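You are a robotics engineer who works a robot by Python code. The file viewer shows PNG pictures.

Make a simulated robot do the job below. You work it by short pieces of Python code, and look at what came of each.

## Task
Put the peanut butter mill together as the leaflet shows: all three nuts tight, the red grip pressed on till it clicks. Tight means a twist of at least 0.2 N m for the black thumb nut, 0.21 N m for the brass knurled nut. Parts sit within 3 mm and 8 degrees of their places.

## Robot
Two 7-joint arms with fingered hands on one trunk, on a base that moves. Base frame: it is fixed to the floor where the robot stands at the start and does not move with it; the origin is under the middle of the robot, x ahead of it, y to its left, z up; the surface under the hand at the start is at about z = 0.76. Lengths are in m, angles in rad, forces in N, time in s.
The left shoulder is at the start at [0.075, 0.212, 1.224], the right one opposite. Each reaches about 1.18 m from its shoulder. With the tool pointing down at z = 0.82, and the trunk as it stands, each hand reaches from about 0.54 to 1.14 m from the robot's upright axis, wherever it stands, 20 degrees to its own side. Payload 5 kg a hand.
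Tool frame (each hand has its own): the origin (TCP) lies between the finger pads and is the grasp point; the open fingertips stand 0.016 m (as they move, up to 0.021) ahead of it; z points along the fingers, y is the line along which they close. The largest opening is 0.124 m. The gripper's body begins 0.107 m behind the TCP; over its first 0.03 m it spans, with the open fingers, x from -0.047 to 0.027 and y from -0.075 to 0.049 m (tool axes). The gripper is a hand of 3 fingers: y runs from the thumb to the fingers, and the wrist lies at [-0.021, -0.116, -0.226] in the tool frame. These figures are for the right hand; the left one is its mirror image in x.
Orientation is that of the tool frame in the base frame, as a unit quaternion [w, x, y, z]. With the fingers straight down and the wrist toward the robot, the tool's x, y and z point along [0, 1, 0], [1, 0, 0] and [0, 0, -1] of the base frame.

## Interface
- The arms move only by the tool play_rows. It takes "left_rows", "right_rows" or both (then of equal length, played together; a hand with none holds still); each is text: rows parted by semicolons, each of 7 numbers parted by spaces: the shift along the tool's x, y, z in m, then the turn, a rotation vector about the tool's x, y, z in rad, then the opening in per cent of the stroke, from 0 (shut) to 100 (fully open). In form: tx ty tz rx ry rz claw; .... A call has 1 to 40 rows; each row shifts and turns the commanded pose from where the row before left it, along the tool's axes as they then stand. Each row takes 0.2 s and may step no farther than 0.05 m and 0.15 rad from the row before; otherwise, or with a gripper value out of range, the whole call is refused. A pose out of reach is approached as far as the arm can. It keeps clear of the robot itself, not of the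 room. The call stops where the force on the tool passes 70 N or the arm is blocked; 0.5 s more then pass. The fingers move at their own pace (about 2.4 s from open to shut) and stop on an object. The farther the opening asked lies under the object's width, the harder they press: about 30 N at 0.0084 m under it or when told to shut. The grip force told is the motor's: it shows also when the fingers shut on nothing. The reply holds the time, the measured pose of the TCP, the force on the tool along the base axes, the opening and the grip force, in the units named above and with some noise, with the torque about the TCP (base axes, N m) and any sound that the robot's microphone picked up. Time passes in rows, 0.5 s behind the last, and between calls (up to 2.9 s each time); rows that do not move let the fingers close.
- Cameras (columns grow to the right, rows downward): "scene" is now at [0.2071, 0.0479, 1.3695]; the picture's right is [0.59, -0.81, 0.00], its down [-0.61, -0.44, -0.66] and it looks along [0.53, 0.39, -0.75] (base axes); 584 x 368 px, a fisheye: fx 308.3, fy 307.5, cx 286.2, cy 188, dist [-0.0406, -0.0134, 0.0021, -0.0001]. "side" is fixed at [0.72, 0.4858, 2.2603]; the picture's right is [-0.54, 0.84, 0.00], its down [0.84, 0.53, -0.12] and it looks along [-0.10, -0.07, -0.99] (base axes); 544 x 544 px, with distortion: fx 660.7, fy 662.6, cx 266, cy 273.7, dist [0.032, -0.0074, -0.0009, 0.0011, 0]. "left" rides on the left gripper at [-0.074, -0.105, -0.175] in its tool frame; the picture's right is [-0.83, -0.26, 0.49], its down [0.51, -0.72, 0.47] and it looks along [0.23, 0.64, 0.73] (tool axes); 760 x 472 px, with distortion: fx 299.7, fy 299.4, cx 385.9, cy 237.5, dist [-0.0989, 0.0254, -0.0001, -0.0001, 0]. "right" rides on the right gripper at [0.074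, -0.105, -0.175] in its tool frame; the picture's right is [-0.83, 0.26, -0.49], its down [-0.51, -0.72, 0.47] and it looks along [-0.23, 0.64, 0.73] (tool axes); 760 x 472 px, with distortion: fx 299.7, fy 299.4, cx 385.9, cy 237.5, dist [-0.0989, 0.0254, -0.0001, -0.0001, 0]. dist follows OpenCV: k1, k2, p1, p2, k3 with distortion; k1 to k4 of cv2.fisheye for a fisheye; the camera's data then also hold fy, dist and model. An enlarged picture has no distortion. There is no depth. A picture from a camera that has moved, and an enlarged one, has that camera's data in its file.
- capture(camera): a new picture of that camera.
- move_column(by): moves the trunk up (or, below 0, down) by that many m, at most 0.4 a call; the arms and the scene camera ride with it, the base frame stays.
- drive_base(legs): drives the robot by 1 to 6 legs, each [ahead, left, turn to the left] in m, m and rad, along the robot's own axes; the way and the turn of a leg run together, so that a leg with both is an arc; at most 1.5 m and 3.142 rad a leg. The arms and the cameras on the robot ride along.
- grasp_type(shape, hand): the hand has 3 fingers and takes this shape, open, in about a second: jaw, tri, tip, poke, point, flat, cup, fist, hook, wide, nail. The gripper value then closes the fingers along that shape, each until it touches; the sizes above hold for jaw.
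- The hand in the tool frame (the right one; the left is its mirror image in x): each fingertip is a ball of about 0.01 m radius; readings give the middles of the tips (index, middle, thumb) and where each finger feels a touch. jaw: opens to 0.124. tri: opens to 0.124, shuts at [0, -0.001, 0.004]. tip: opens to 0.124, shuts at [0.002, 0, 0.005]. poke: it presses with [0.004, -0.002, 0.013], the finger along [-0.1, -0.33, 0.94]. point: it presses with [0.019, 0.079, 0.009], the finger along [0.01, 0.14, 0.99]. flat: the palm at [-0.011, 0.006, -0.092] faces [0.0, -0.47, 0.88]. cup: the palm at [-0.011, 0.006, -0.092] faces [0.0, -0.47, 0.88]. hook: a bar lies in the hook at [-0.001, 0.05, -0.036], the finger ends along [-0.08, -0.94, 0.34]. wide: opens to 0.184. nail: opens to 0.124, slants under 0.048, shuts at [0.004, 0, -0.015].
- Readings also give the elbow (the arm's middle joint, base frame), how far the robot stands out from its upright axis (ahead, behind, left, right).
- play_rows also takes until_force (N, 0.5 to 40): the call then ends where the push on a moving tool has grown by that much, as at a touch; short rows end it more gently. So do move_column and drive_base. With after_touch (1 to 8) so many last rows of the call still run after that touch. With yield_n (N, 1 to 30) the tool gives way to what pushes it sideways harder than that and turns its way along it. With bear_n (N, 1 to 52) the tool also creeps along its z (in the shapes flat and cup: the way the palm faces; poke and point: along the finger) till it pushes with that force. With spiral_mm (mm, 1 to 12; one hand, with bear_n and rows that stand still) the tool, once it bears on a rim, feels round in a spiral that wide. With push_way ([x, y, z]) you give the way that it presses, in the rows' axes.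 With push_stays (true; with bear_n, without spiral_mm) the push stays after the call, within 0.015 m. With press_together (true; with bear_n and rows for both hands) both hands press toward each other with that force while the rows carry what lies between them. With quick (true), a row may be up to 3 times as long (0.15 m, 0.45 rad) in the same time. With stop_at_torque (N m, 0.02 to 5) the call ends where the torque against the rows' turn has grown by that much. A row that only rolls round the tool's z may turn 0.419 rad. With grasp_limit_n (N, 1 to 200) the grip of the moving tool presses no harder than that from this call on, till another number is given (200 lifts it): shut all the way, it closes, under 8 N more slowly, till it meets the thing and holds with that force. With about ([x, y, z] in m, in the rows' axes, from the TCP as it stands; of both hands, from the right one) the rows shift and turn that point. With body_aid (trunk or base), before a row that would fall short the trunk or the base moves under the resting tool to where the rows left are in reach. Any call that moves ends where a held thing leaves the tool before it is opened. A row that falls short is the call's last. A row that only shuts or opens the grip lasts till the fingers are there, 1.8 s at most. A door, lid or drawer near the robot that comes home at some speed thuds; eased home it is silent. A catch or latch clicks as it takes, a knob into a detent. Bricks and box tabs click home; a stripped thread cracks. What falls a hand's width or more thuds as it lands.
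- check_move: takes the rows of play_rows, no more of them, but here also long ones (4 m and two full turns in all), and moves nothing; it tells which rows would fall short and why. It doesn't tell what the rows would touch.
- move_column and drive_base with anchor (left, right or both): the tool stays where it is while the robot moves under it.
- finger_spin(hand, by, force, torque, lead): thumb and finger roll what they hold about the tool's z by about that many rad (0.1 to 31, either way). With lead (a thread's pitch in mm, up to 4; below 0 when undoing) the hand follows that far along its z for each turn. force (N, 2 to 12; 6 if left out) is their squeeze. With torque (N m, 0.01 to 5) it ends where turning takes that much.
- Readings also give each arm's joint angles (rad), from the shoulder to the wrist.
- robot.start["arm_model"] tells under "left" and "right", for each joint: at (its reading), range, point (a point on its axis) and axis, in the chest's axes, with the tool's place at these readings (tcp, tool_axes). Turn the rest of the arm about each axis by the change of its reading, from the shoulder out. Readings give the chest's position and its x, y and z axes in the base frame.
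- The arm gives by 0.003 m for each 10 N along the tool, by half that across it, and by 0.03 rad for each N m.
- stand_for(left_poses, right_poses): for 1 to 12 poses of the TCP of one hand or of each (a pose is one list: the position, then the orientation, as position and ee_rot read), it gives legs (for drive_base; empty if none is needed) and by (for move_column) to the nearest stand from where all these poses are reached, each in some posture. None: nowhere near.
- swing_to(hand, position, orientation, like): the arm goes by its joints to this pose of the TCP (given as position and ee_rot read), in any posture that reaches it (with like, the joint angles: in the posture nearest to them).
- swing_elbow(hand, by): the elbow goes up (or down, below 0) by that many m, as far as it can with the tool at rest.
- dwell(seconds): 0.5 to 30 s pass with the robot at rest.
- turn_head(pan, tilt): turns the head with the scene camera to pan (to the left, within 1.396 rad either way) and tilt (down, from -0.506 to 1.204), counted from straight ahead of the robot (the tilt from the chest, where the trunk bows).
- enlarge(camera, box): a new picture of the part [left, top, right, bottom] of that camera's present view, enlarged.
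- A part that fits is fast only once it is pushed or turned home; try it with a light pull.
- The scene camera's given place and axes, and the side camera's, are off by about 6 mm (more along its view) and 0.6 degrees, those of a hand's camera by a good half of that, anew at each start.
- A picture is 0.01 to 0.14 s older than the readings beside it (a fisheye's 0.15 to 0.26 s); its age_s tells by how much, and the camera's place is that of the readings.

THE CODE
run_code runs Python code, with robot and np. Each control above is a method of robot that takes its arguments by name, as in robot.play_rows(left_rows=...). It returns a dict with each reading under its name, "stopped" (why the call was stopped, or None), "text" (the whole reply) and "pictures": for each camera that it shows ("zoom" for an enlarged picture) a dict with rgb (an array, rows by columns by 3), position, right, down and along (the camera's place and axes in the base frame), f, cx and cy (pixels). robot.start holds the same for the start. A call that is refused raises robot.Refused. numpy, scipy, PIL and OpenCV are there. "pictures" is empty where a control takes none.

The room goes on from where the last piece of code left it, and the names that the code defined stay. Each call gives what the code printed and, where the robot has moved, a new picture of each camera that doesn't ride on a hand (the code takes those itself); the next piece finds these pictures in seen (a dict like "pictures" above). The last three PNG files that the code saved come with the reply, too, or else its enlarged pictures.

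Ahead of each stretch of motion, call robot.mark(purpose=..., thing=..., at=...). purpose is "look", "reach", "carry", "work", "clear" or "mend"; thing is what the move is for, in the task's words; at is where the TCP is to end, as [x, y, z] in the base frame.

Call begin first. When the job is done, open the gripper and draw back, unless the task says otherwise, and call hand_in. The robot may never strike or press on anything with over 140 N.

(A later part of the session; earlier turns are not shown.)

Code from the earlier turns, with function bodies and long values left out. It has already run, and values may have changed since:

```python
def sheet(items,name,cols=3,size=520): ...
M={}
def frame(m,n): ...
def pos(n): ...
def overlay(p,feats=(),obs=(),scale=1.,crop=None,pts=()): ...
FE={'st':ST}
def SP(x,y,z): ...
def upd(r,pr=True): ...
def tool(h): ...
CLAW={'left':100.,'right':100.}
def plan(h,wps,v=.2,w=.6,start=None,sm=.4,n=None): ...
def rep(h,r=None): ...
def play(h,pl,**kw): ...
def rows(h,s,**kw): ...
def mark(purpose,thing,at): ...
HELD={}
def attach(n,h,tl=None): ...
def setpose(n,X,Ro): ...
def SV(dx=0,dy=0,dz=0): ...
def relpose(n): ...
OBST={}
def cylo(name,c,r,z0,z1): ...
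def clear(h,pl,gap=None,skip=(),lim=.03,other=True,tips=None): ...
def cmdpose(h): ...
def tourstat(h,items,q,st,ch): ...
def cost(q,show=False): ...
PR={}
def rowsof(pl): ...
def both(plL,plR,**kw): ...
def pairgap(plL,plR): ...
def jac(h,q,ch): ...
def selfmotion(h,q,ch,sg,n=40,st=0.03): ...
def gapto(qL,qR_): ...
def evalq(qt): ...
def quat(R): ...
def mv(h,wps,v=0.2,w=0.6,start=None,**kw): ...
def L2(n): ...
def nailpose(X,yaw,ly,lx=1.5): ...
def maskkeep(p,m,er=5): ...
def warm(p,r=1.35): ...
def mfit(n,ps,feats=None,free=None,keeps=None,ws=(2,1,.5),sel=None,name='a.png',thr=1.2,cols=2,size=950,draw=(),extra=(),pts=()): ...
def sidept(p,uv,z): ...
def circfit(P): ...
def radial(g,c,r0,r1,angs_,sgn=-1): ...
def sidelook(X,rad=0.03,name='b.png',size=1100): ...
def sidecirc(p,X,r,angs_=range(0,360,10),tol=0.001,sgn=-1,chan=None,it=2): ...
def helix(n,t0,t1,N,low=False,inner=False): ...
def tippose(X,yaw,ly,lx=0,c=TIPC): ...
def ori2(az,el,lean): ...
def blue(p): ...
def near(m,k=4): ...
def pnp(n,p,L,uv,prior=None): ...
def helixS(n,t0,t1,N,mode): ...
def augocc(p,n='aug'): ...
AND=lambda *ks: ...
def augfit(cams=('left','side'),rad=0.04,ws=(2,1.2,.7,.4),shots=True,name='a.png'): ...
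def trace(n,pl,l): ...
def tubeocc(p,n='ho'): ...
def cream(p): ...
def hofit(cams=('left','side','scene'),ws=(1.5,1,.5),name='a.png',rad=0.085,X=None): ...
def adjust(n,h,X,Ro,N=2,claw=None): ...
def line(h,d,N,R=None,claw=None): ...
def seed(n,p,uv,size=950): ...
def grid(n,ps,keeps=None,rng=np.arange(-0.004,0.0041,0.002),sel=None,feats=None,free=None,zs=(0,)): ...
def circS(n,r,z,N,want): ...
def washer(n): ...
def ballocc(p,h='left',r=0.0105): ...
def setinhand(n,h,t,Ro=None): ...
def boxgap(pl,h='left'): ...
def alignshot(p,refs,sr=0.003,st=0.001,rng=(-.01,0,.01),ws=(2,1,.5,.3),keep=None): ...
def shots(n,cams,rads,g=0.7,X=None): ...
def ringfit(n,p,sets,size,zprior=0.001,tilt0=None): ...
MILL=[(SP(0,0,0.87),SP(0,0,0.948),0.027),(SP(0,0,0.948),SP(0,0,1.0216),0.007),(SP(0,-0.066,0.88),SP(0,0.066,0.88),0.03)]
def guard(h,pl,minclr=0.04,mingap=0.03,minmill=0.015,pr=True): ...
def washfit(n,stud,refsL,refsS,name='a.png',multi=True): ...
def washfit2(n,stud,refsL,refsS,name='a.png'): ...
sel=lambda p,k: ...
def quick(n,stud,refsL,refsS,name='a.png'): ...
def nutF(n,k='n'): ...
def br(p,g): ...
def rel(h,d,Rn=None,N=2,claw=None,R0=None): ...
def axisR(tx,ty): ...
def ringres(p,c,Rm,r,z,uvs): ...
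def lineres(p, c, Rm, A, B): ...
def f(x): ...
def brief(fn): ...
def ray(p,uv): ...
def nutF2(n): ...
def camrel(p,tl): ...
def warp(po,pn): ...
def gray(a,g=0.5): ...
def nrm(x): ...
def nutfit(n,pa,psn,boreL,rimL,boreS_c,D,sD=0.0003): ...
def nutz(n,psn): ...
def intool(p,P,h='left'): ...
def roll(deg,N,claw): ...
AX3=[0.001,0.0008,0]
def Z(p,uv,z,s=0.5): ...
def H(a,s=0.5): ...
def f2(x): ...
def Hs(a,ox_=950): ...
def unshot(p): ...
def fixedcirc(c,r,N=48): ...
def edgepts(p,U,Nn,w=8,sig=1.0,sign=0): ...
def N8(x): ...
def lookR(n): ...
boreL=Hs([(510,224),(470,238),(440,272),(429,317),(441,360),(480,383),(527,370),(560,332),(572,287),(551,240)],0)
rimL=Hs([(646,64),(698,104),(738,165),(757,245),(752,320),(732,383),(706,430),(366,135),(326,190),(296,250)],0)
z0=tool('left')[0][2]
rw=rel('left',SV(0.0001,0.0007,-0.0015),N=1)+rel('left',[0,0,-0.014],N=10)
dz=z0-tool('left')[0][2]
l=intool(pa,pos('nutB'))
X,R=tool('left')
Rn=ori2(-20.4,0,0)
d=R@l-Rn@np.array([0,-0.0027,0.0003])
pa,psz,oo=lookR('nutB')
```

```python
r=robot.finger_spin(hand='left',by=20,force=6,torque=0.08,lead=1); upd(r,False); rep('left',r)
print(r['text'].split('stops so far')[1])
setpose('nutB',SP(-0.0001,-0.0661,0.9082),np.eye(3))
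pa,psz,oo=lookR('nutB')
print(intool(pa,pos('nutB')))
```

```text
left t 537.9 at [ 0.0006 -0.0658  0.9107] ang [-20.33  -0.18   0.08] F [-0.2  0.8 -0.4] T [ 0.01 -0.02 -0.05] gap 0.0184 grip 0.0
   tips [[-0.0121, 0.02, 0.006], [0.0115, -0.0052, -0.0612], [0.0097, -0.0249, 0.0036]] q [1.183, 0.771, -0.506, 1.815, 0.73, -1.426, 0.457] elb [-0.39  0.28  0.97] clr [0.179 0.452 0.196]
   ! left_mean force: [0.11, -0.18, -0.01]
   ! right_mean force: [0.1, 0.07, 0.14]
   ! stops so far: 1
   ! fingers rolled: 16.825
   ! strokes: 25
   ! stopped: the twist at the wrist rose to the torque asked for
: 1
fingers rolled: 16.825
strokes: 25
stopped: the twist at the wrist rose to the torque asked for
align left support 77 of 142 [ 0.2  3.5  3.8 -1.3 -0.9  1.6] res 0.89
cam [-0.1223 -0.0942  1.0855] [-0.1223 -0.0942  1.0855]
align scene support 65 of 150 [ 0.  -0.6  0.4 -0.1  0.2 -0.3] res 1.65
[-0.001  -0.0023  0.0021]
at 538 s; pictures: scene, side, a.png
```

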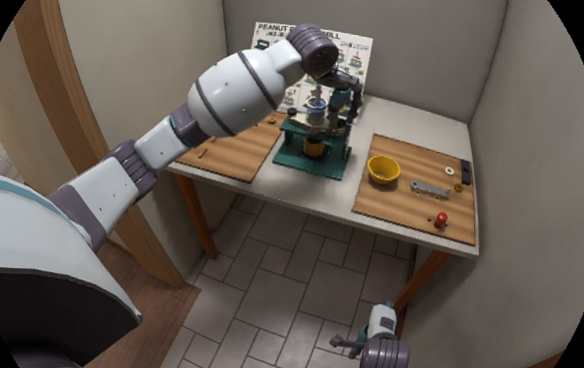

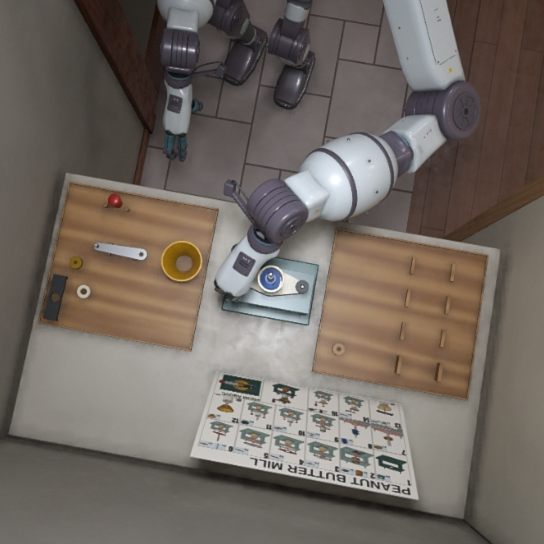

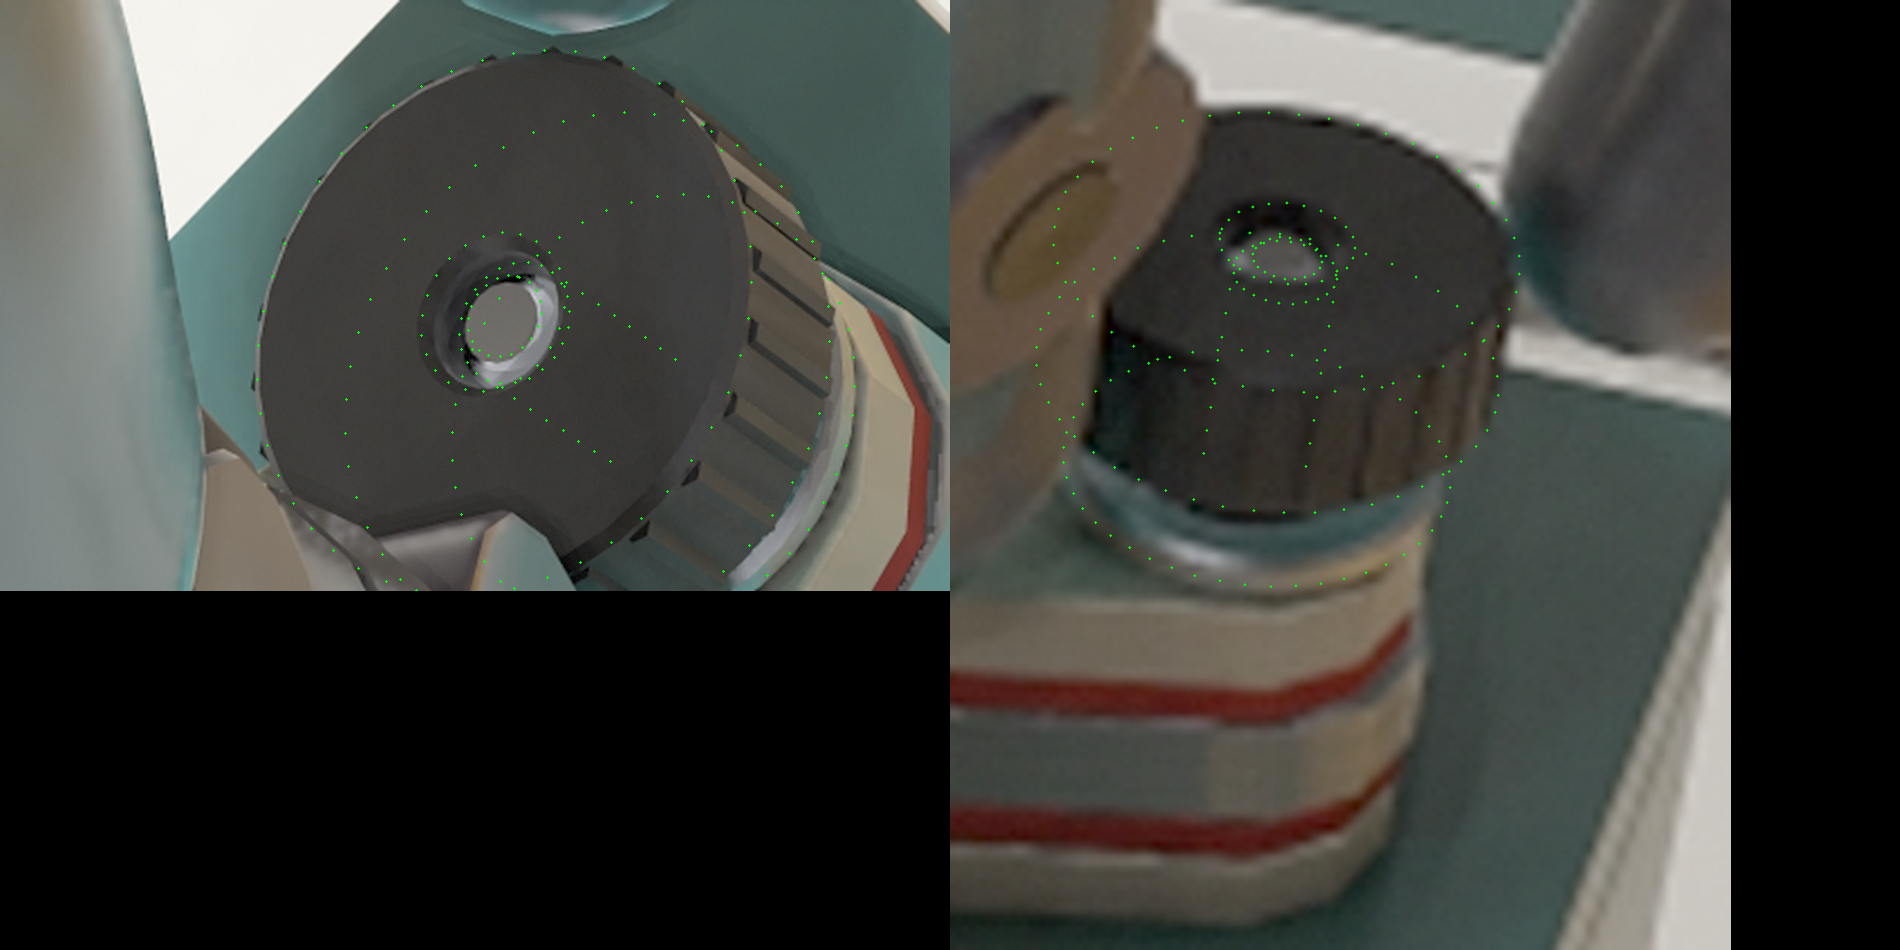

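```python
tipsO=[[-0.0116,0.0687,0.0052],[0.012,0.0649,0.0047],[0.0001,-0.0728,0.0015]]
tipsC=[[-0.0125,0.0156,0.005],[0.0133,0.0182,0.004],[-0.0001,-0.0195,0.0034]]
tipsM=[[-0.0117,0.0292,0.0039],[0.0119,0.0286,0.0043],[0.0003,-0.0302,0.003]]
for yw in (25,20,15,10,0,-15,-25,-30):
    R1=ori2(yw,0,0); Xn=SP(-0.0001,-0.0662,0.9088)
    p_=plan('left',[(Xn,R1)],start=(Xn+SV(0,0,0.012),R1)); print(yw,'shut',end=' '); clear('left',p_,gap=0.02,skip=('stack','studR','deck','legR','burr','aug'),tips=tipsC)
    print('   mid',end=' '); clear('left',p_,gap=0.042,skip=('stack','studR','deck','legR','burr','aug'),tips=tipsM)
    p_=plan('left',[(Xn+SV(0,0,0.012),R1)],start=(Xn+SV(0,0,0.014),R1)); print('   open',end=' ');clear('left',p_,gap=0.12,skip=('stack','studR','deck','legR','burr','aug'),tips=tipsO); print('   ',boxgap(p_))
```

```text
25 shut clear: shaft 15.0 mm (row 3), tube 4.1 mm (row 1)
   mid clear: shaft 15.0 mm (row 3), tube 7.2 mm (row 1)
   open clear: shaft 17.6 mm (row 2), tube 24.4 mm (row 1)
    [np.float64(13.2), np.float64(16.0)]
20 shut clear: shaft 17.3 mm (row 3), tube 7.1 mm (row 1)
   mid clear: shaft 17.3 mm (row 3), tube 10.7 mm (row 1)
   open clear: shaft 20.2 mm (row 2), tube 29.6 mm (row 1)
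    [np.float64(15.1), np.float64(18.2)]
15 shut clear: shaft 19.2 mm (row 3), tube 9.6 mm (row 3)
   mid clear: shaft 19.2 mm (row 3), tube 14.2 mm (row 1)
   open clear: shaft 22.6 mm (row 2)
    [np.float64(16.6), np.float64(19.9)]
10 shut clear: shaft 20.8 mm (row 3), tube 12.3 mm (row 1)
   mid clear: shaft 20.8 mm (row 3), tube 17.5 mm (row 1)
   open clear: shaft 24.8 mm (row 2)
    [np.float64(17.7), np.float64(21.2)]
0 shut clear: shaft 23.1 mm (row 3), tube 17.3 mm (row 1)
   mid clear: shaft 23.1 mm (row 3), tube 23.2 mm (row 1)
   open clear: shaft 28.0 mm (row 2)
    [np.float64(18.6), np.float64(22.2)]
-15 shut clear: shaft 24.3 mm (row 3), tube 20.6 mm (row 3)
   mid clear: shaft 24.3 mm (row 3), tube 23.4 mm (row 2)
   open clear: 
    [np.float64(16.6), np.float64(20.0)]
-25 shut clear: shaft 23.8 mm (row 3), tube 14.3 mm (row 3)
   mid clear: shaft 23.8 mm (row 3), tube 15.9 mm (row 3)
   open clear: 
    [np.float64(13.3), np.float64(16.0)]
-30 shut clear: shaft 23.3 mm (row 3), tube 11.0 mm (row 3)
   mid clear: shaft 23.3 mm (row 3), tube 12.1 mm (row 3)
   open clear: shaft 26.7 mm (row 2), tube 26.2 mm (row 2)
    [np.float64(11.3), np.float64(13.4)]
at 538 s; pictures: none, as the robot has not moved
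```

```python
mark('work','thumb nut',SP(0,-0.066,0.909))
lN=intool(pa,pos('nutB'))
rw=['0 0 0 0 0 0 32']+['0 0 -0.0025 0 0 %.4f 45'%np.radians(-32/4)]*4
r=rows('left','; '.join(rw),about=[lN[0],lN[1],0])
r=robot.grasp_type(shape='tri',hand='left'); upd(r,False); CLAW['left']=100; rep('left',r)
pa,psz,oo=lookR('nutB')
lN=intool(pa,pos('nutB')); print(lN)
```

```text
left t 540.1 at [ 0.002  -0.0635  0.9205] ang [11.59  0.2   0.21] F [0.4 0.  0.2] T [-0.01  0.   -0.01] gap 0.0518 grip 0.1
   tips [[0.0003, 0.037, 0.0053], [0.0121, -0.0041, -0.0569], [-0.0002, -0.0398, 0.0047]] q [1.213, 0.663, -0.527, 1.847, 0.398, -1.735, 0.946] elb [-0.37  0.23  0.95] clr [0.221 0.391 0.189]
   ! left joints allow a turn about the tool's z of: [4.014, -0.524]
   ! stops so far: 1
left t 541.0 at [ 0.002  -0.0633  0.9205] ang [11.5   0.07  0.24] F [-0.4 -0.2  0.2] T [0.01 0.03 0.  ] gap 0.115 grip 0.1
   tips [[-0.0109, 0.0691, 0.0052], [0.0127, 0.0649, 0.0044], [-0.0011, -0.0725, 0.0022]] q [1.213, 0.665, -0.529, 1.847, 0.396, -1.735, 0.944] elb [-0.37  0.23  0.95] clr [0.22  0.391 0.189]
   ! stops so far: 1
align left support 40 of 84 [-1.9  1.   1.2  0.7 -2.3 -1.6] res 0.89
cam [-0.0889 -0.1549  1.0973] [-0.0889 -0.1549  1.0973]
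align scene support 58 of 99 [ 0.1 -0.3  0.4 -0.1  0.   0.3] res 1.05
[-0.0003 -0.0027  0.014 ]
at 546 s; pictures: scene, side, a.png
```

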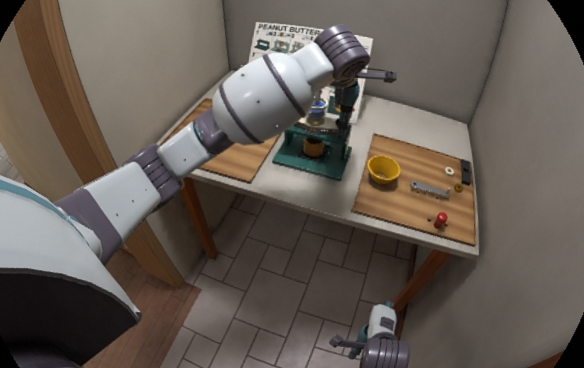

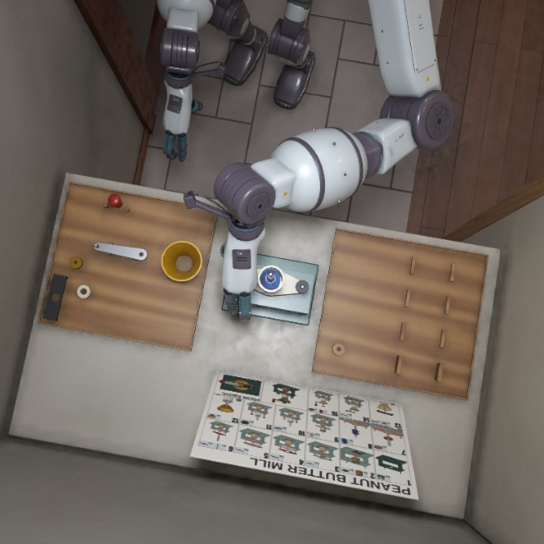

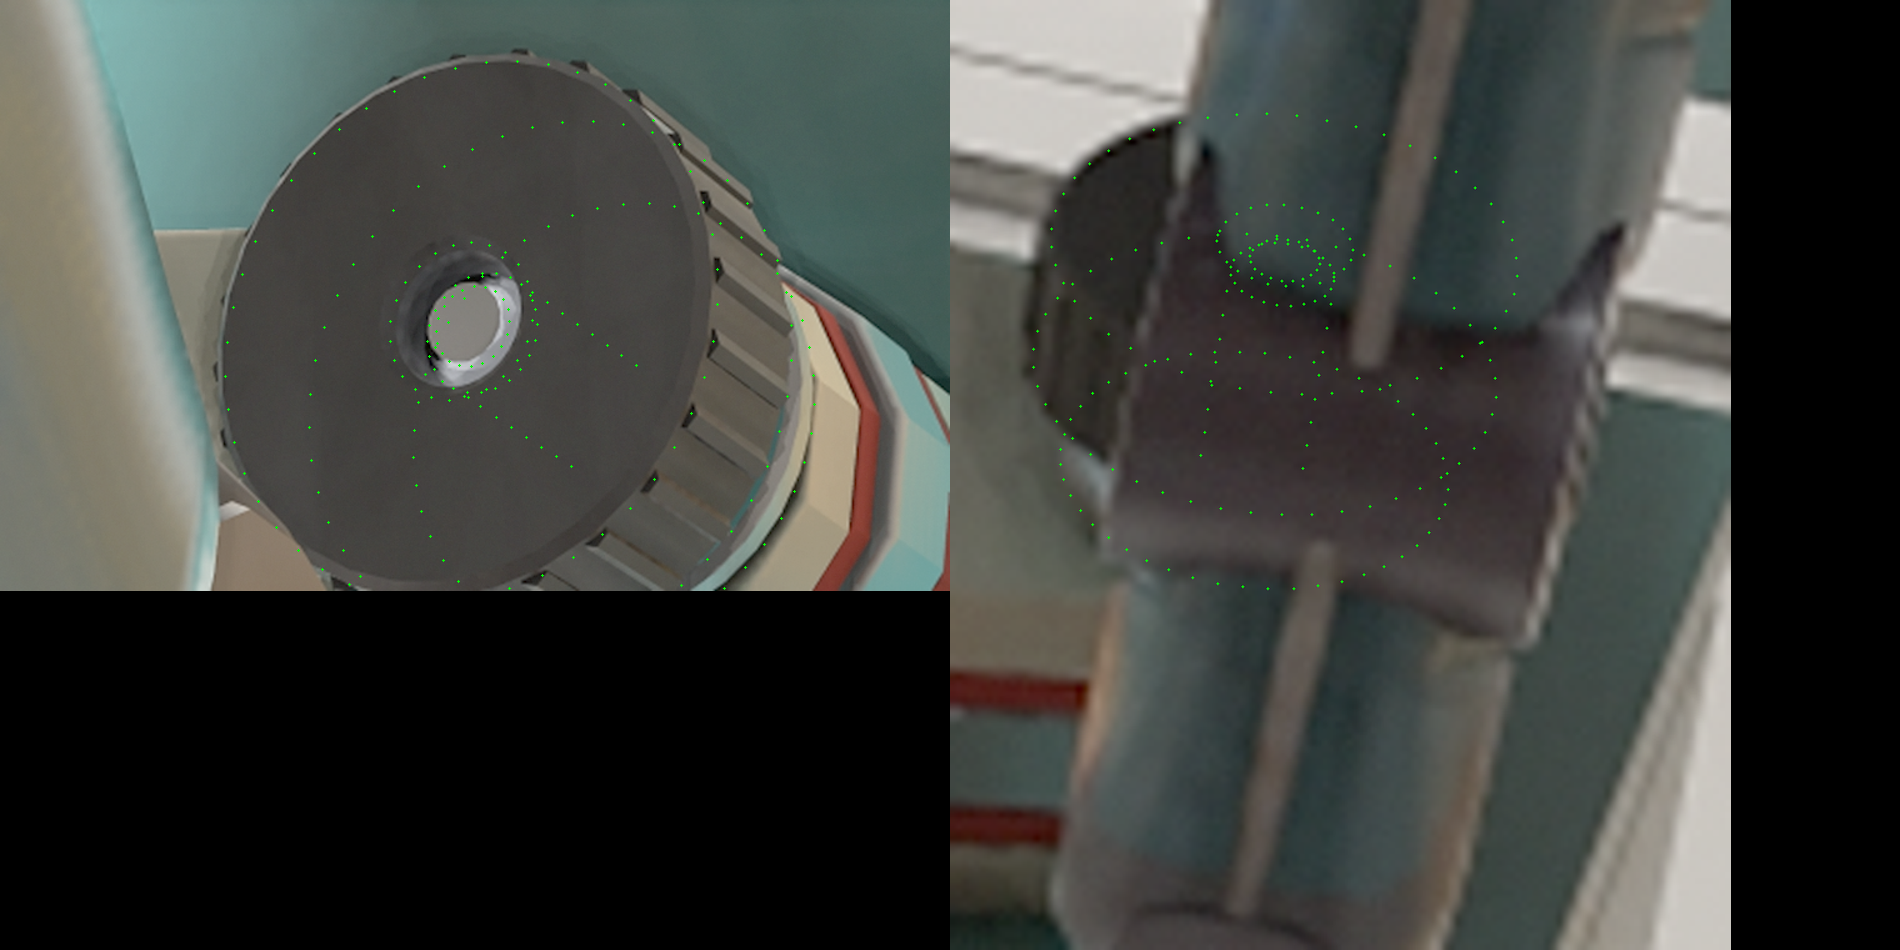

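```python
rw=['%.5f %.5f %.5f 0 0 0 34'%(-0.0006/8,-0.0026/8,0.0135*w) for w in (0.08,0.08,0.1,0.1,0.14,0.2,0.2,0.1)]
r=rows('left','; '.join(rw),until_force=4)
assert r['stopped'] is None
r=rows('left','0 0 0 0 0 0 0; 0 0 0 0 0 0 0; 0 0 0 0 0 0 0',grasp_limit_n=25)
def touchcentre(r):
    import re
    s=[l for l in r['text'].split('\n') if l.startswith('left_touch')][0]
    P=np.array([[float(v) for v in m.split(',')] for m in re.findall(r'\[([-0-9., e]+)\]',s)])
    if len(P)<3: return None
    A=2*(P[1:,:2]-P[0,:2]); b=(P[1:,:2]**2).sum(1)-(P[0,:2]**2).sum()
    c=np.linalg.solve(A,b); return c,np.linalg.norm(P[0,:2]-c)
tc=touchcentre(r); print(tc)
assert tc is not None and np.linalg.norm(r['left_mean force'])<4
r=rows('left','; '.join(roll(38,12,0)),about=AX3,stop_at_torque=0.3)
print(r['left_ft_torque'],r['stopped'])
```

```text
left t 550.0 at [-0.0007 -0.0647  0.9055] ang [11.47  0.03  0.25] F [-0.1 -0.6 -0.3] T [ 0.    0.03 -0.01] gap 0.0415 grip 0.1
   tips [[-0.012, 0.0311, 0.0047], [0.0127, 0.0307, 0.0056], [0.0003, -0.032, 0.0039]] q [1.189, 0.663, -0.532, 1.848, 0.384, -1.717, 0.953] elb [-0.38  0.24  0.94] clr [0.22 0.39 0.18]
   ! left joints allow a turn about the tool's z of: [4.014, -0.524]
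   ! stops so far: 1
left t 552.3 at [-0.004  -0.0662  0.9047] ang [11.56  0.03  0.13] F [-3.9 -3.8  0.5] T [-0.   -0.01 -0.04] gap 0.0137 grip 24.7
   tips [[-0.0125, 0.0119, 0.004], [0.0129, 0.0179, 0.0031], [0.0004, -0.0148, 0.0015]] q [1.189, 0.663, -0.532, 1.85, 0.384, -1.717, 0.955] elb [-0.38  0.24  0.94] clr [0.221 0.389 0.181]
   ! left_mean force: [-0.85, -1.78, 0.42]
   ! left_touch: [[-0.0095, 0.0102, 0.0045], [0.0098, 0.0131, 0.003], [-0.0006, -0.0104, 0.0023]]
   ! right_mean force: [0.16, -0.2, 0.17]
   ! left joints allow a turn about the tool's z of: [4.014, -0.524]
   ! stops so far: 1
(array([0.0015, 0.0027]), np.float64(0.013291427889866267))
left t 555.1 at [-0.0056 -0.066   0.9052] ang [-26.16  -0.09  -0.18] F [-8.  -1.   0.7] T [-0.01 -0.05  0.03] gap 0.0136 grip 25.0
   tips [[-0.0125, 0.0102, 0.0036], [0.0127, 0.0167, 0.0029], [-0.0003, -0.0137, 0.0036]] q [1.171, 0.787, -0.503, 1.808, 0.801, -1.384, 0.356] elb [-0.39  0.29  0.97] clr [0.175 0.461 0.193]
   ! left_touch: [[-0.0086, 0.0088, 0.0036], [0.0087, 0.0128, 0.0083], [0.0001, -0.0102, 0.0032]]
   ! left joints allow a turn about the tool's z of: [3.316, -2.443]
   ! stops so far: 1
[0.01, -0.05, 0.03] None
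at 555 s; pictures: scene, side
```

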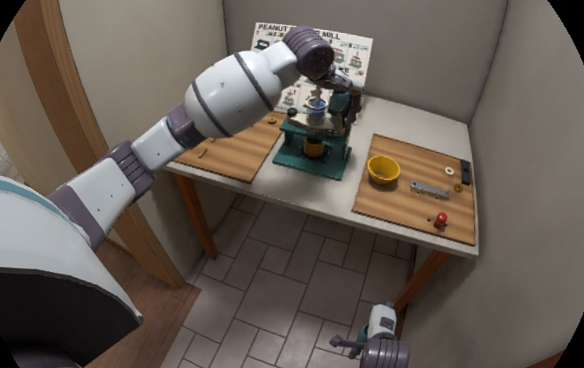

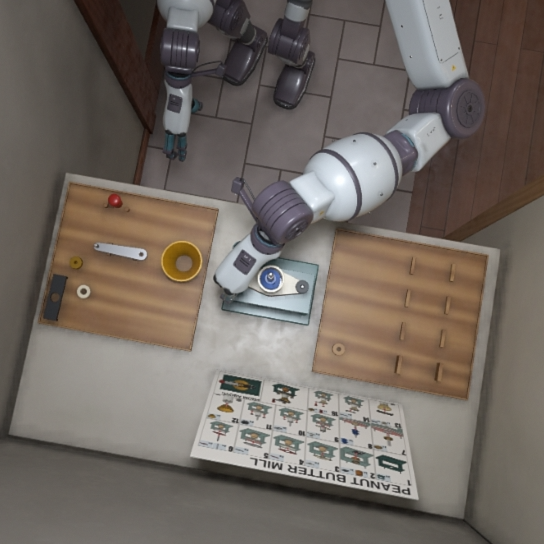

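```python
p1=shots('nutB',('left',),(0.03,),0.6)[0]
p3=shots('nutB',('scene',),(0.04,),0.6)[0]
sheet([overlay(p1,[],[],1.25),overlay(p3,[FE['nutB']['ro'],FE['nutB']['ob']],[],1.6)],'a.png',2,950)
pa,psz,oo=lookR('nutB'); import shutil; shutil.copy('a.png','c.png')
sheet([overlay(p1,[],[],1.25),overlay(p3,[FE['nutB']['ro'],FE['nutB']['ob']],[],1.6)],'a.png',2,950)
print(intool(pa,pos('nutB')))
```

```text
align left support 72 of 120 [ 1.9  4.2 -1.3 -1.9 -1.3  0.2] res 0.70
cam [-0.1302 -0.0817  1.0821] [-0.1302 -0.0817  1.0821]
align scene support 46 of 111 [ 0.1 -1.2  0.8 -0.1  0.1 -0. ] res 1.89
[ 0.0024  0.0033 -0.002 ]
at 555 s; pictures: c.png, a.png
```

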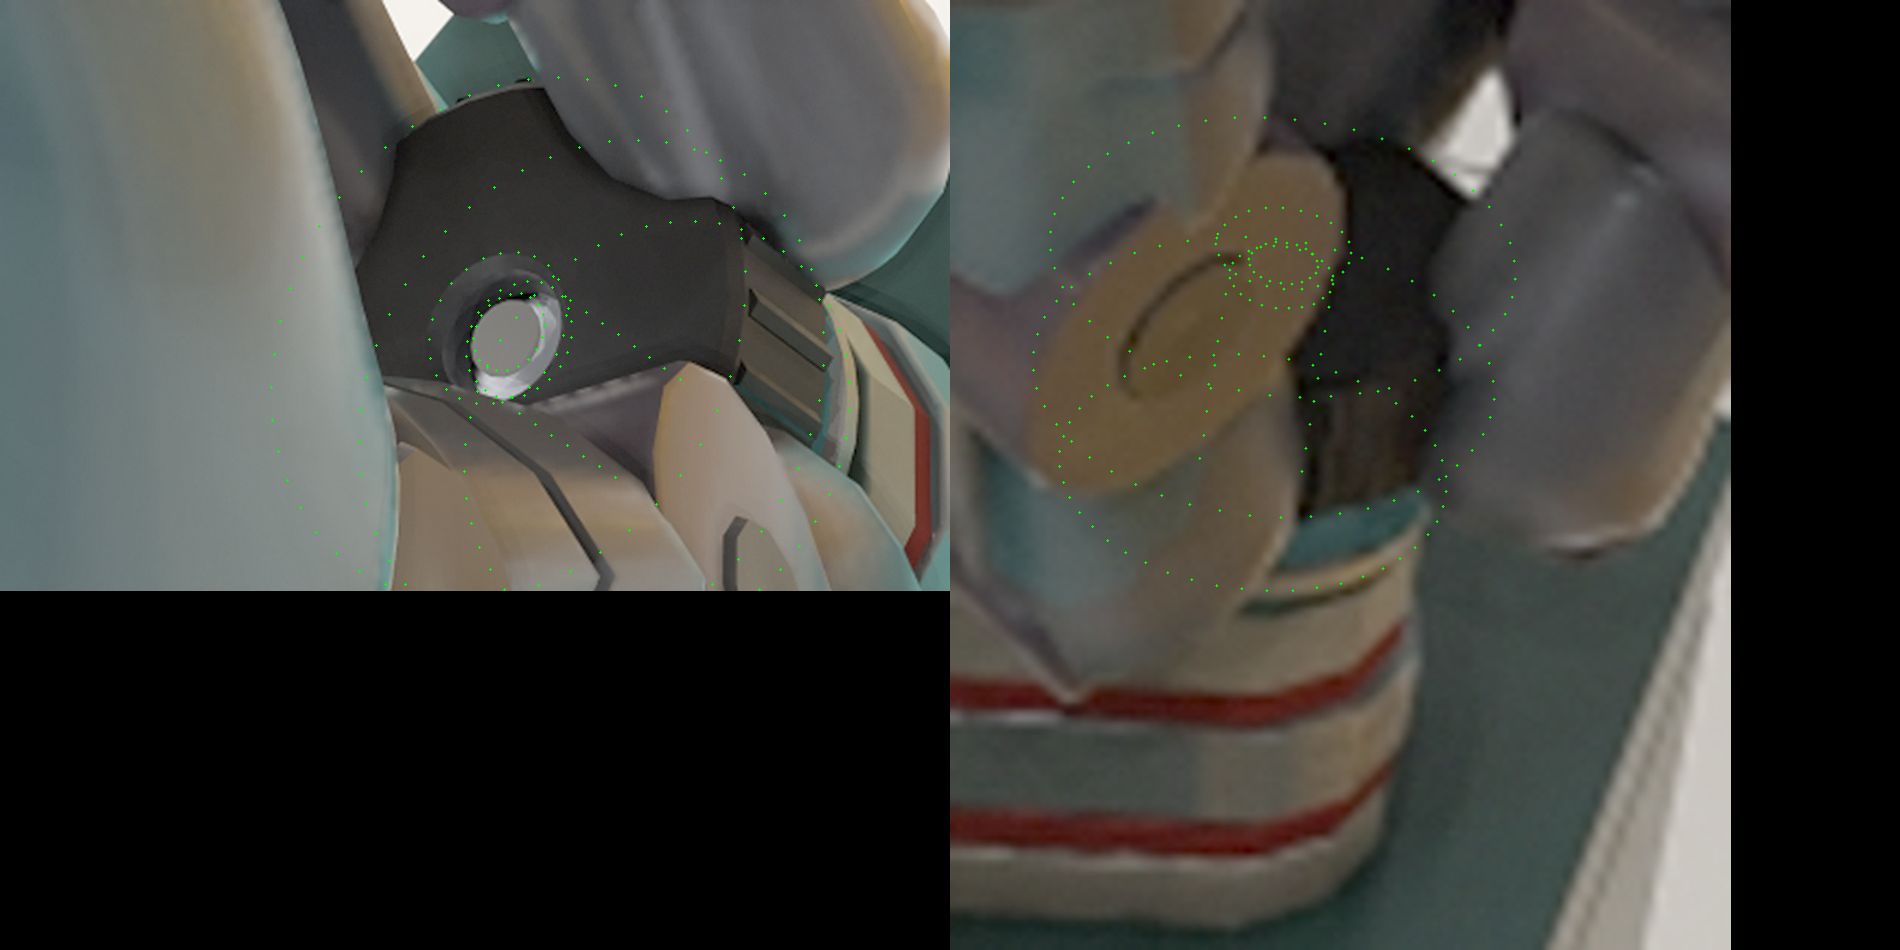

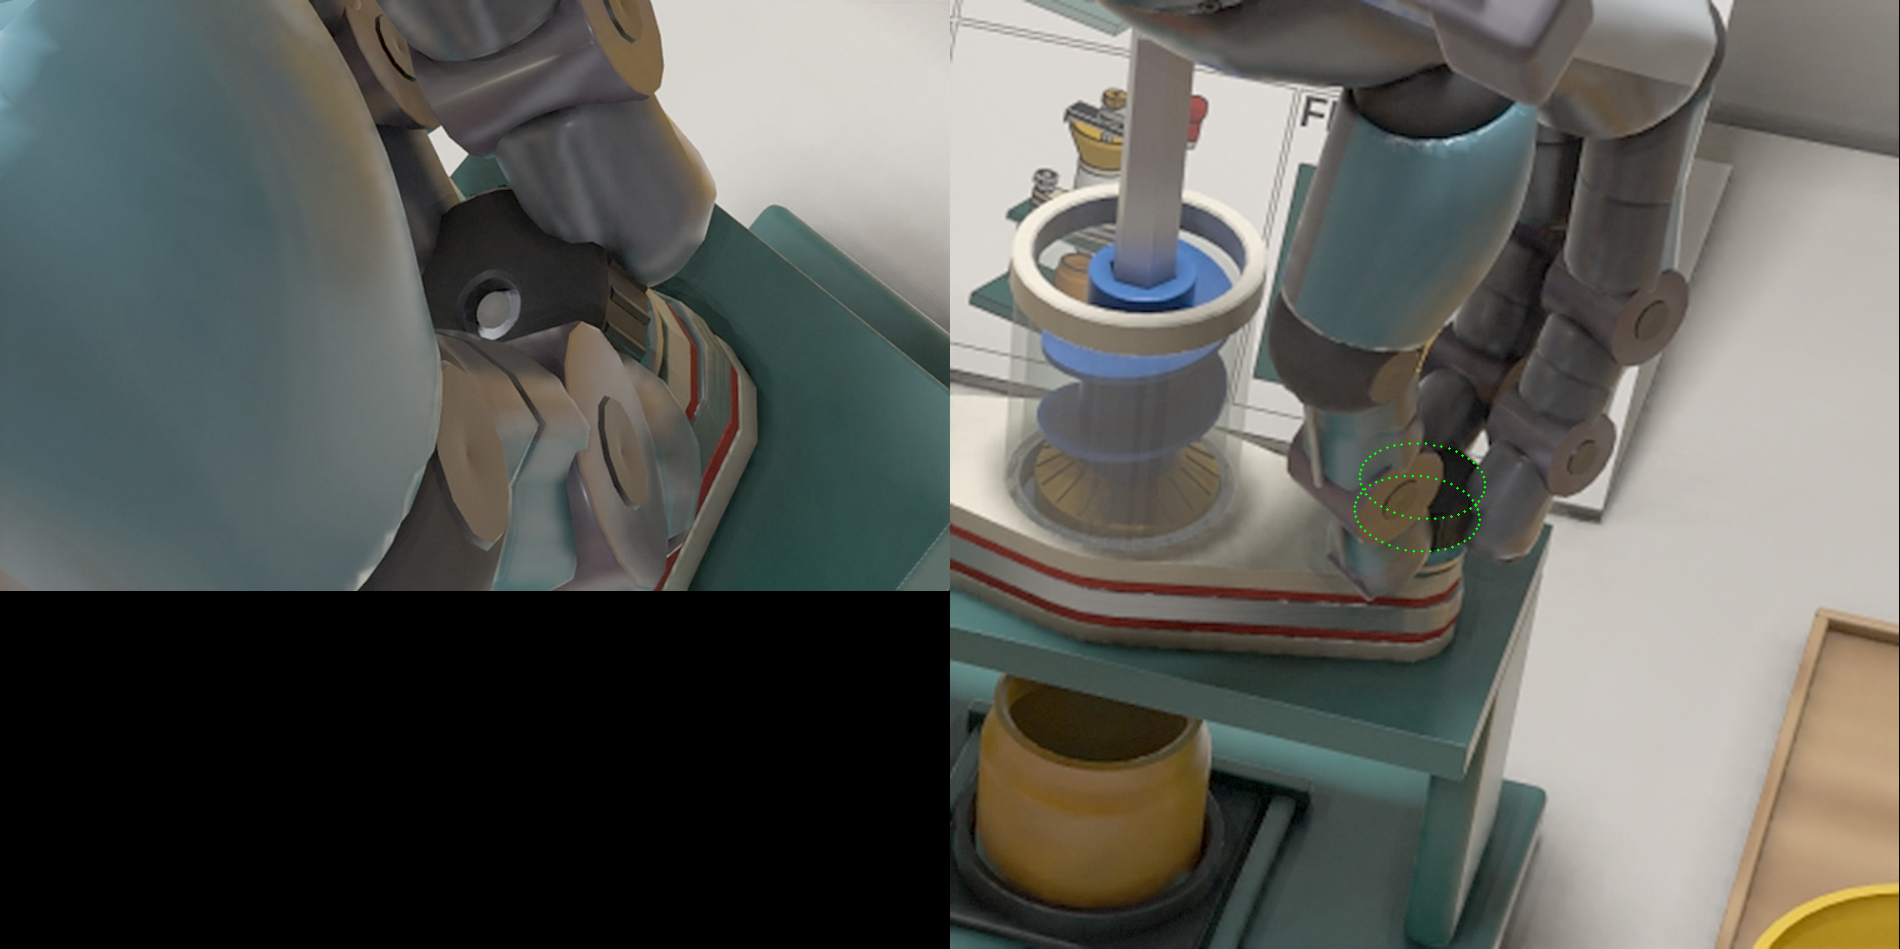

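```python
rw=['0 0 0 0 0 0 30']+['%.5f %.5f %.5f 0 0 %.4f 30'%(-0.0007/5,-0.0028/5,-0.002/5,np.radians(-38/5))]*5+['0 0 0 0 0 0 0']*3
r=rows('left','; '.join(rw),about=[0.001,0.001,0],grasp_limit_n=22)
tc=touchcentre(r); print(tc)
assert tc is not None and np.linalg.norm(r['left_mean force'])<5
AX3=[0.0012,0.0022,0]
r=rows('left','; '.join(roll(38,14,0)),about=AX3,stop_at_torque=0.3)
print(r['left_ft_torque'],r['stopped'],touchcentre(r))
```

```text
left t 560.9 at [-0.0047 -0.0673  0.9074] ang [11.71  0.33 -0.  ] F [-0.3 -1.2 -0.1] T [ 0.03 -0.02 -0.05] gap 0.0203 grip 15.2
   tips [[-0.0121, 0.0188, 0.0049], [0.013, 0.0226, 0.0051], [-0.0006, -0.0165, 0.0033]] q [1.185, 0.66, -0.527, 1.855, 0.386, -1.726, 0.958] elb [-0.38  0.24  0.94] clr [0.221 0.389 0.179]
   ! left_mean force: [-0.5, -0.75, 0.24]
   ! left_touch: [[-0.0066, 0.014, 0.0046], [0.0088, 0.0156, 0.0052], [-0.0003, -0.0088, 0.0023]]
   ! right_mean force: [-0.08, 0.1, 0.11]
   ! left joints allow a turn about the tool's z of: [4.014, -0.524]
   ! stops so far: 1
(array([0.0022, 0.0042]), np.float64(0.013202475573933007))
left t 565.0 at [-0.0043 -0.0642  0.9087] ang [-25.87  -0.05   0.22] F [-2.8 -1.1  0.4] T [-0.02 -0.03  0.29] gap 0.02 grip 22.3
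   tips [[-0.0134, 0.0178, 0.0045], [0.0134, 0.0215, 0.004], [-0.0017, -0.0177, 0.0025]] q [1.164, 0.787, -0.494, 1.817, 0.796, -1.386, 0.363] elb [-0.4   0.29  0.97] clr [0.173 0.463 0.194]
   ! left_touch: [[-0.0073, 0.0134, 0.0042], [0.0092, 0.0154, 0.0046], [0.0002, -0.0089, 0.0026]]
   ! left joints allow a turn about the tool's z of: [3.316, -2.443]
   ! stops so far: 1
[-0.01, -0.04, 0.29] None (array([0.0022, 0.0042]), np.float64(0.013230411535431023))
at 565 s; pictures: scene, side
```

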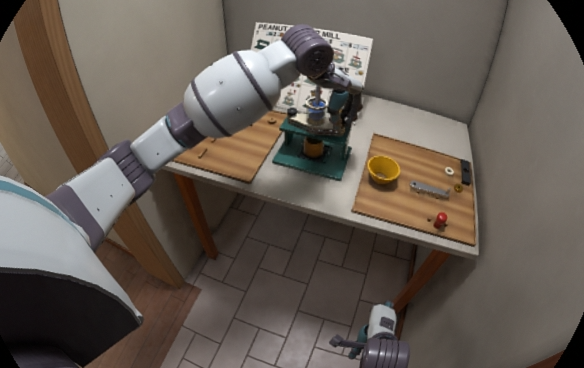

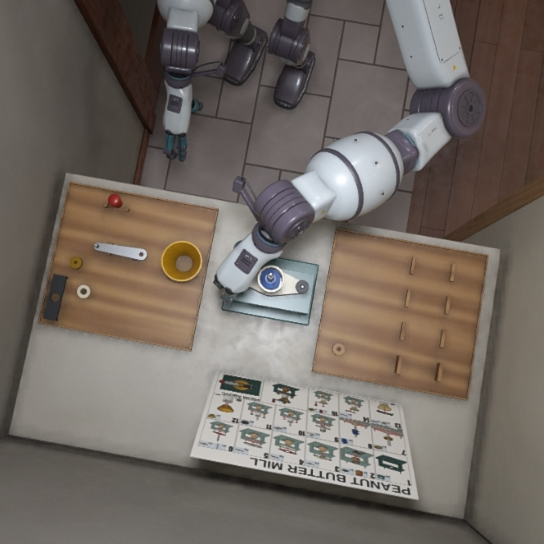

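```python
ph=shots('hop',('scene','side'),(0.06,),0.8,X=SP(-0.019,-0.2026,0.79))
print(type(PR['hop']), [k for k in M if k.startswith('hop')], 'hop' in FE)
prh=PR['hop'] if isinstance(PR['hop'],dict) else PR['hop'][0]
sheet([overlay(ph[0],[],[],1.6),overlay(ph[1],[],[],1.7),overlay(prh,[],[],1.25)],'a.png',2,950)
print(OBST['hop'],OBST['hop2'])
```

```text
<class 'dict'> ['hop.x', 'hop.y', 'hop.z', 'hop.ro', 'hop.ri'] True
('c', array([-0.019 , -0.2026]), 0.045, 0.79, 0.81) ('c', array([-0.019 , -0.2026]), 0.03, 0.765, 0.79)
at 565 s; pictures: a.png
```

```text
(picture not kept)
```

```python
HELD.pop('nutB',None)
cylo('nutBon',(-0.0001,-0.0662),0.014,0.893,0.9082)
MILL.append((SP(-0.0001,-0.0662,0.89),SP(-0.0001,-0.0662,0.90),0.016))
php=unshot(ph[1])
cH,rH,eH=sidecirc(php,SP(-0.019,-0.2026,0.81),0.045); print(cH,rH,eH)
relpose('hop')
Rh=ori2(-18,0,0)
Xh=SP(-0.019,-0.2026,0.809)-Rh@np.array([0,-0.001,0])
Xc,Rc=cmdpose('left')
wps=[(Xc+SV(0,-0.002,0.028),Rc,{'claw':36,'v':0.1}),(SP(-0.012,-0.125,0.94),ori2(-22,0,0),{'claw':100}),(Xh+SV(0,0.004,0.07),Rh,{'v':0.12}),(Xh+SV(0,0,0.025),Rh,{'v':0.08})]
pl=plan('left',wps,v=0.15,w=0.5,start=(Xc,Rc))
guard('left',pl); clear('left',pl,gap=0.12,tips=tipsO,skip=('nutBon','studR','stack')); print(boxgap(pl))
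```

```text
[-0.0189 -0.2026  0.81  ] 0.045025551172603435 8.339468509257578e-05
hop at [-0.019  -0.2026  0.81  ] yaw -23.04 top leans (x,y) deg [0. 0.]
guard: rows 13 clr [0.173 0.311 0.134] armgap 0.287 mill 0.033(row 1) margin 0.50(j6) err 0.0000 q [ 1.19  0.56 -0.67  1.76  0.48 -1.42  0.63]
clear: shaft 26.2 mm (row 1), hop 20.5 mm (row 13)
[np.float64(10.8), np.float64(16.4)]
at 565 s; pictures: scene, side
```

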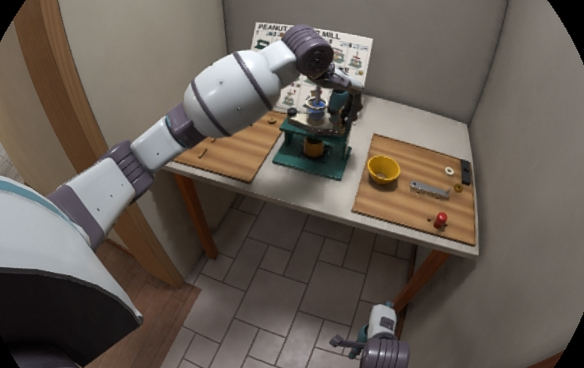

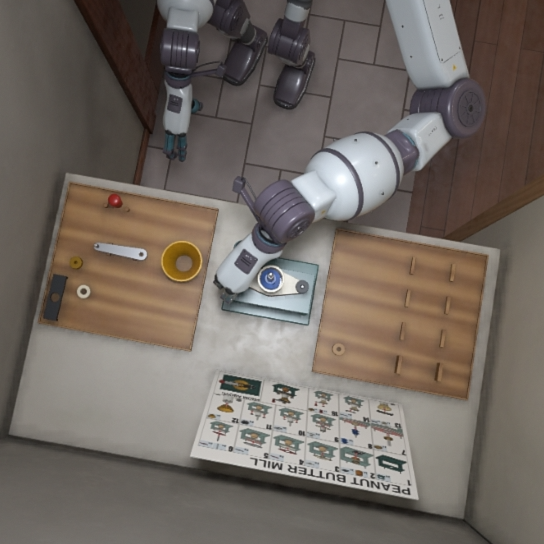

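```python
mark('clear','thumb nut',Xc+SV(0,-0.002,0.028))
r=rows('left','0 0 0 0 0 0 34')
mark('reach','hopper',Xh)
Xc,Rc=cmdpose('left')
wps=[(Xc+SV(0,-0.002,0.028),Rc,{'claw':36,'v':0.1}),(SP(-0.012,-0.125,0.94),ori2(-22,0,0),{'claw':100}),(Xh+SV(0,0.004,0.07),Rh,{'v':0.12}),(Xh+SV(0,0,0.02),Rh,{'v':0.1}),(Xh,Rh,{'v':0.06})]
pl=plan('left',wps,v=0.15,w=0.5,start=(Xc,Rc))
guard('left',pl); clear('left',pl,gap=0.12,tips=tipsO,skip=('nutBon','studR','stack'))
r=play('left',pl)
p1=shots('hop',('left',),(0.07,),0.8)[0]
sheet([overlay(p1,list(FE['hop'].values()),[],2)],'a.png',1,1520)
X,R=tool('left'); print(R.T@(pos('hop')-X))
```

```text
left t 566.8 at [-0.0045 -0.0647  0.907 ] ang [-25.81  -0.17   0.1 ] F [ 0.1  0.1 -0.2] T [0.   0.01 0.02] gap 0.0433 grip 0.0
   tips [[-0.0122, 0.0312, 0.0051], [0.0121, 0.0317, 0.0048], [0.0008, -0.0319, 0.0034]] q [1.166, 0.787, -0.494, 1.819, 0.792, -1.389, 0.363] elb [-0.39  0.29  0.97] clr [0.173 0.463 0.195]
   ! left_mean force: [-0.64, -0.93, 0.03]
   ! right_mean force: [-0.1, -0.01, 0.02]
   ! left joints allow a turn about the tool's z of: [3.316, -2.443]
   ! stops so far: 1
guard: rows 14 clr [0.174 0.311 0.121] armgap 0.274 mill 0.033(row 1) margin 0.50(j6) err 0.0000 q [ 1.16  0.55 -0.68  1.74  0.46 -1.38  0.63]
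clear: shaft 26.8 mm (row 1), table 25.8 mm (row 14), hop 12.5 mm (row 14)
left t 570.0 at [-0.0202 -0.2039  0.8083] ang [-18.63   0.11  -0.29] F [-0.4  1.1  0.6] T [0.02 0.   0.01] gap 0.1174 grip 0.0
   tips [[-0.0118, 0.0693, 0.0046], [0.0121, 0.0711, 0.0054], [-0.0005, -0.0716, 0.002]] q [1.159, 0.55, -0.67, 1.735, 0.475, -1.381, 0.613] elb [-0.39  0.19  0.91] clr [0.269 0.313 0.12 ]
   ! left joints allow a turn about the tool's z of: [3.491, -1.047]
   ! stops so far: 1
[ 0.0016  0.0005 -0.0015]
at 572 s; pictures: scene, side, a.png
```

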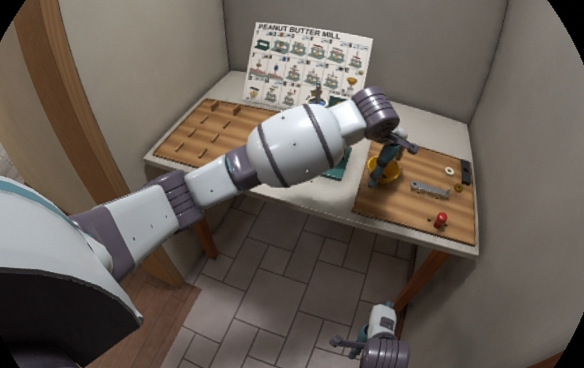

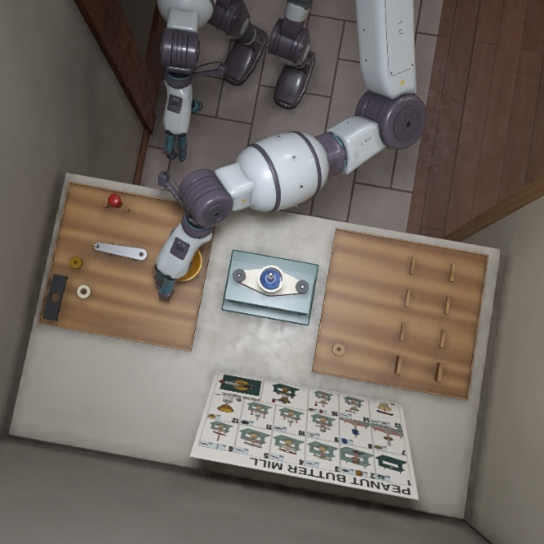

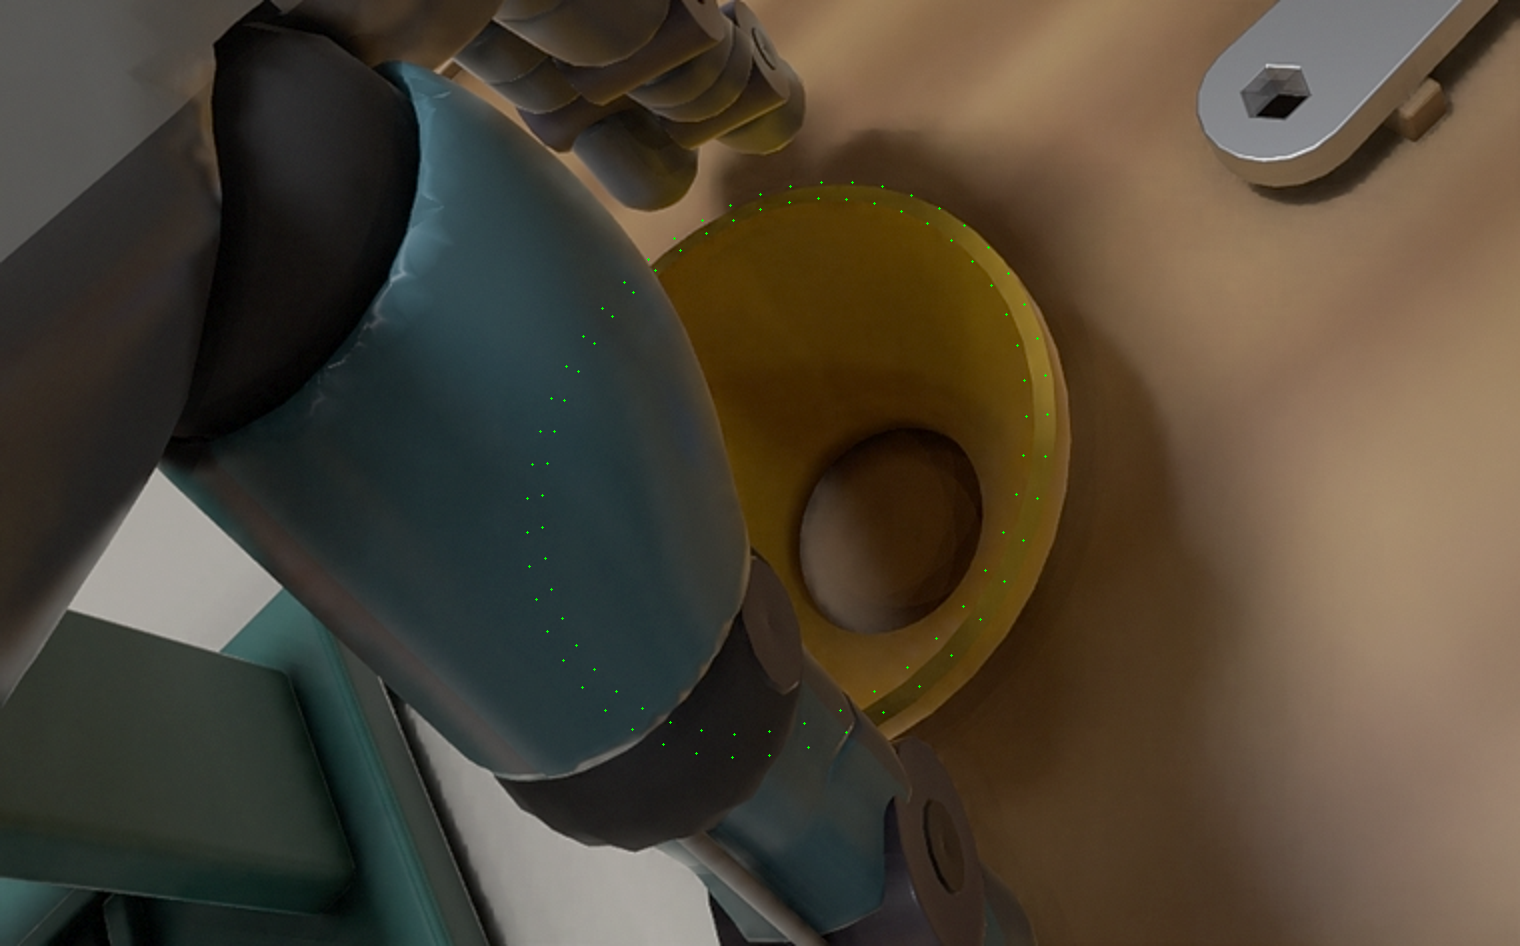

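```python
r=rows('left','0 0 0 0 0 0 0; 0 0 0 0 0 0 0',grasp_limit_n=8)
print(touchcentre(r))
p1=shots('hop',('left',),(0.07,),0.8)[0]
sheet([overlay(p1,list(FE['hop'].values()),[],2)],'a.png',1,1520)
```

```text
left t 575.9 at [-0.0201 -0.204   0.8084] ang [-18.62   0.12  -0.27] F [-1.2 -1.  -0.6] T [ 0.01 -0.03  0.03] gap 0.0897 grip 8.5
   tips [[-0.0119, 0.0618, 0.0063], [0.0129, 0.0537, 0.0045], [-0.0013, -0.0491, 0.0036]] q [1.159, 0.55, -0.67, 1.735, 0.475, -1.381, 0.613] elb [-0.39  0.19  0.91] clr [0.269 0.313 0.12 ]
   ! left_mean force: [0.05, 0.05, -0.09]
   ! left_touch: [-, [0.0112, 0.0454, 0.0048], [0.0001, -0.0401, 0.0023]]
   ! right_mean force: [-0.04, -0.04, -0.14]
   ! left joints allow a turn about the tool's z of: [3.491, -1.047]
   ! stops so far: 1
None
at 576 s; pictures: scene, side, a.png
```

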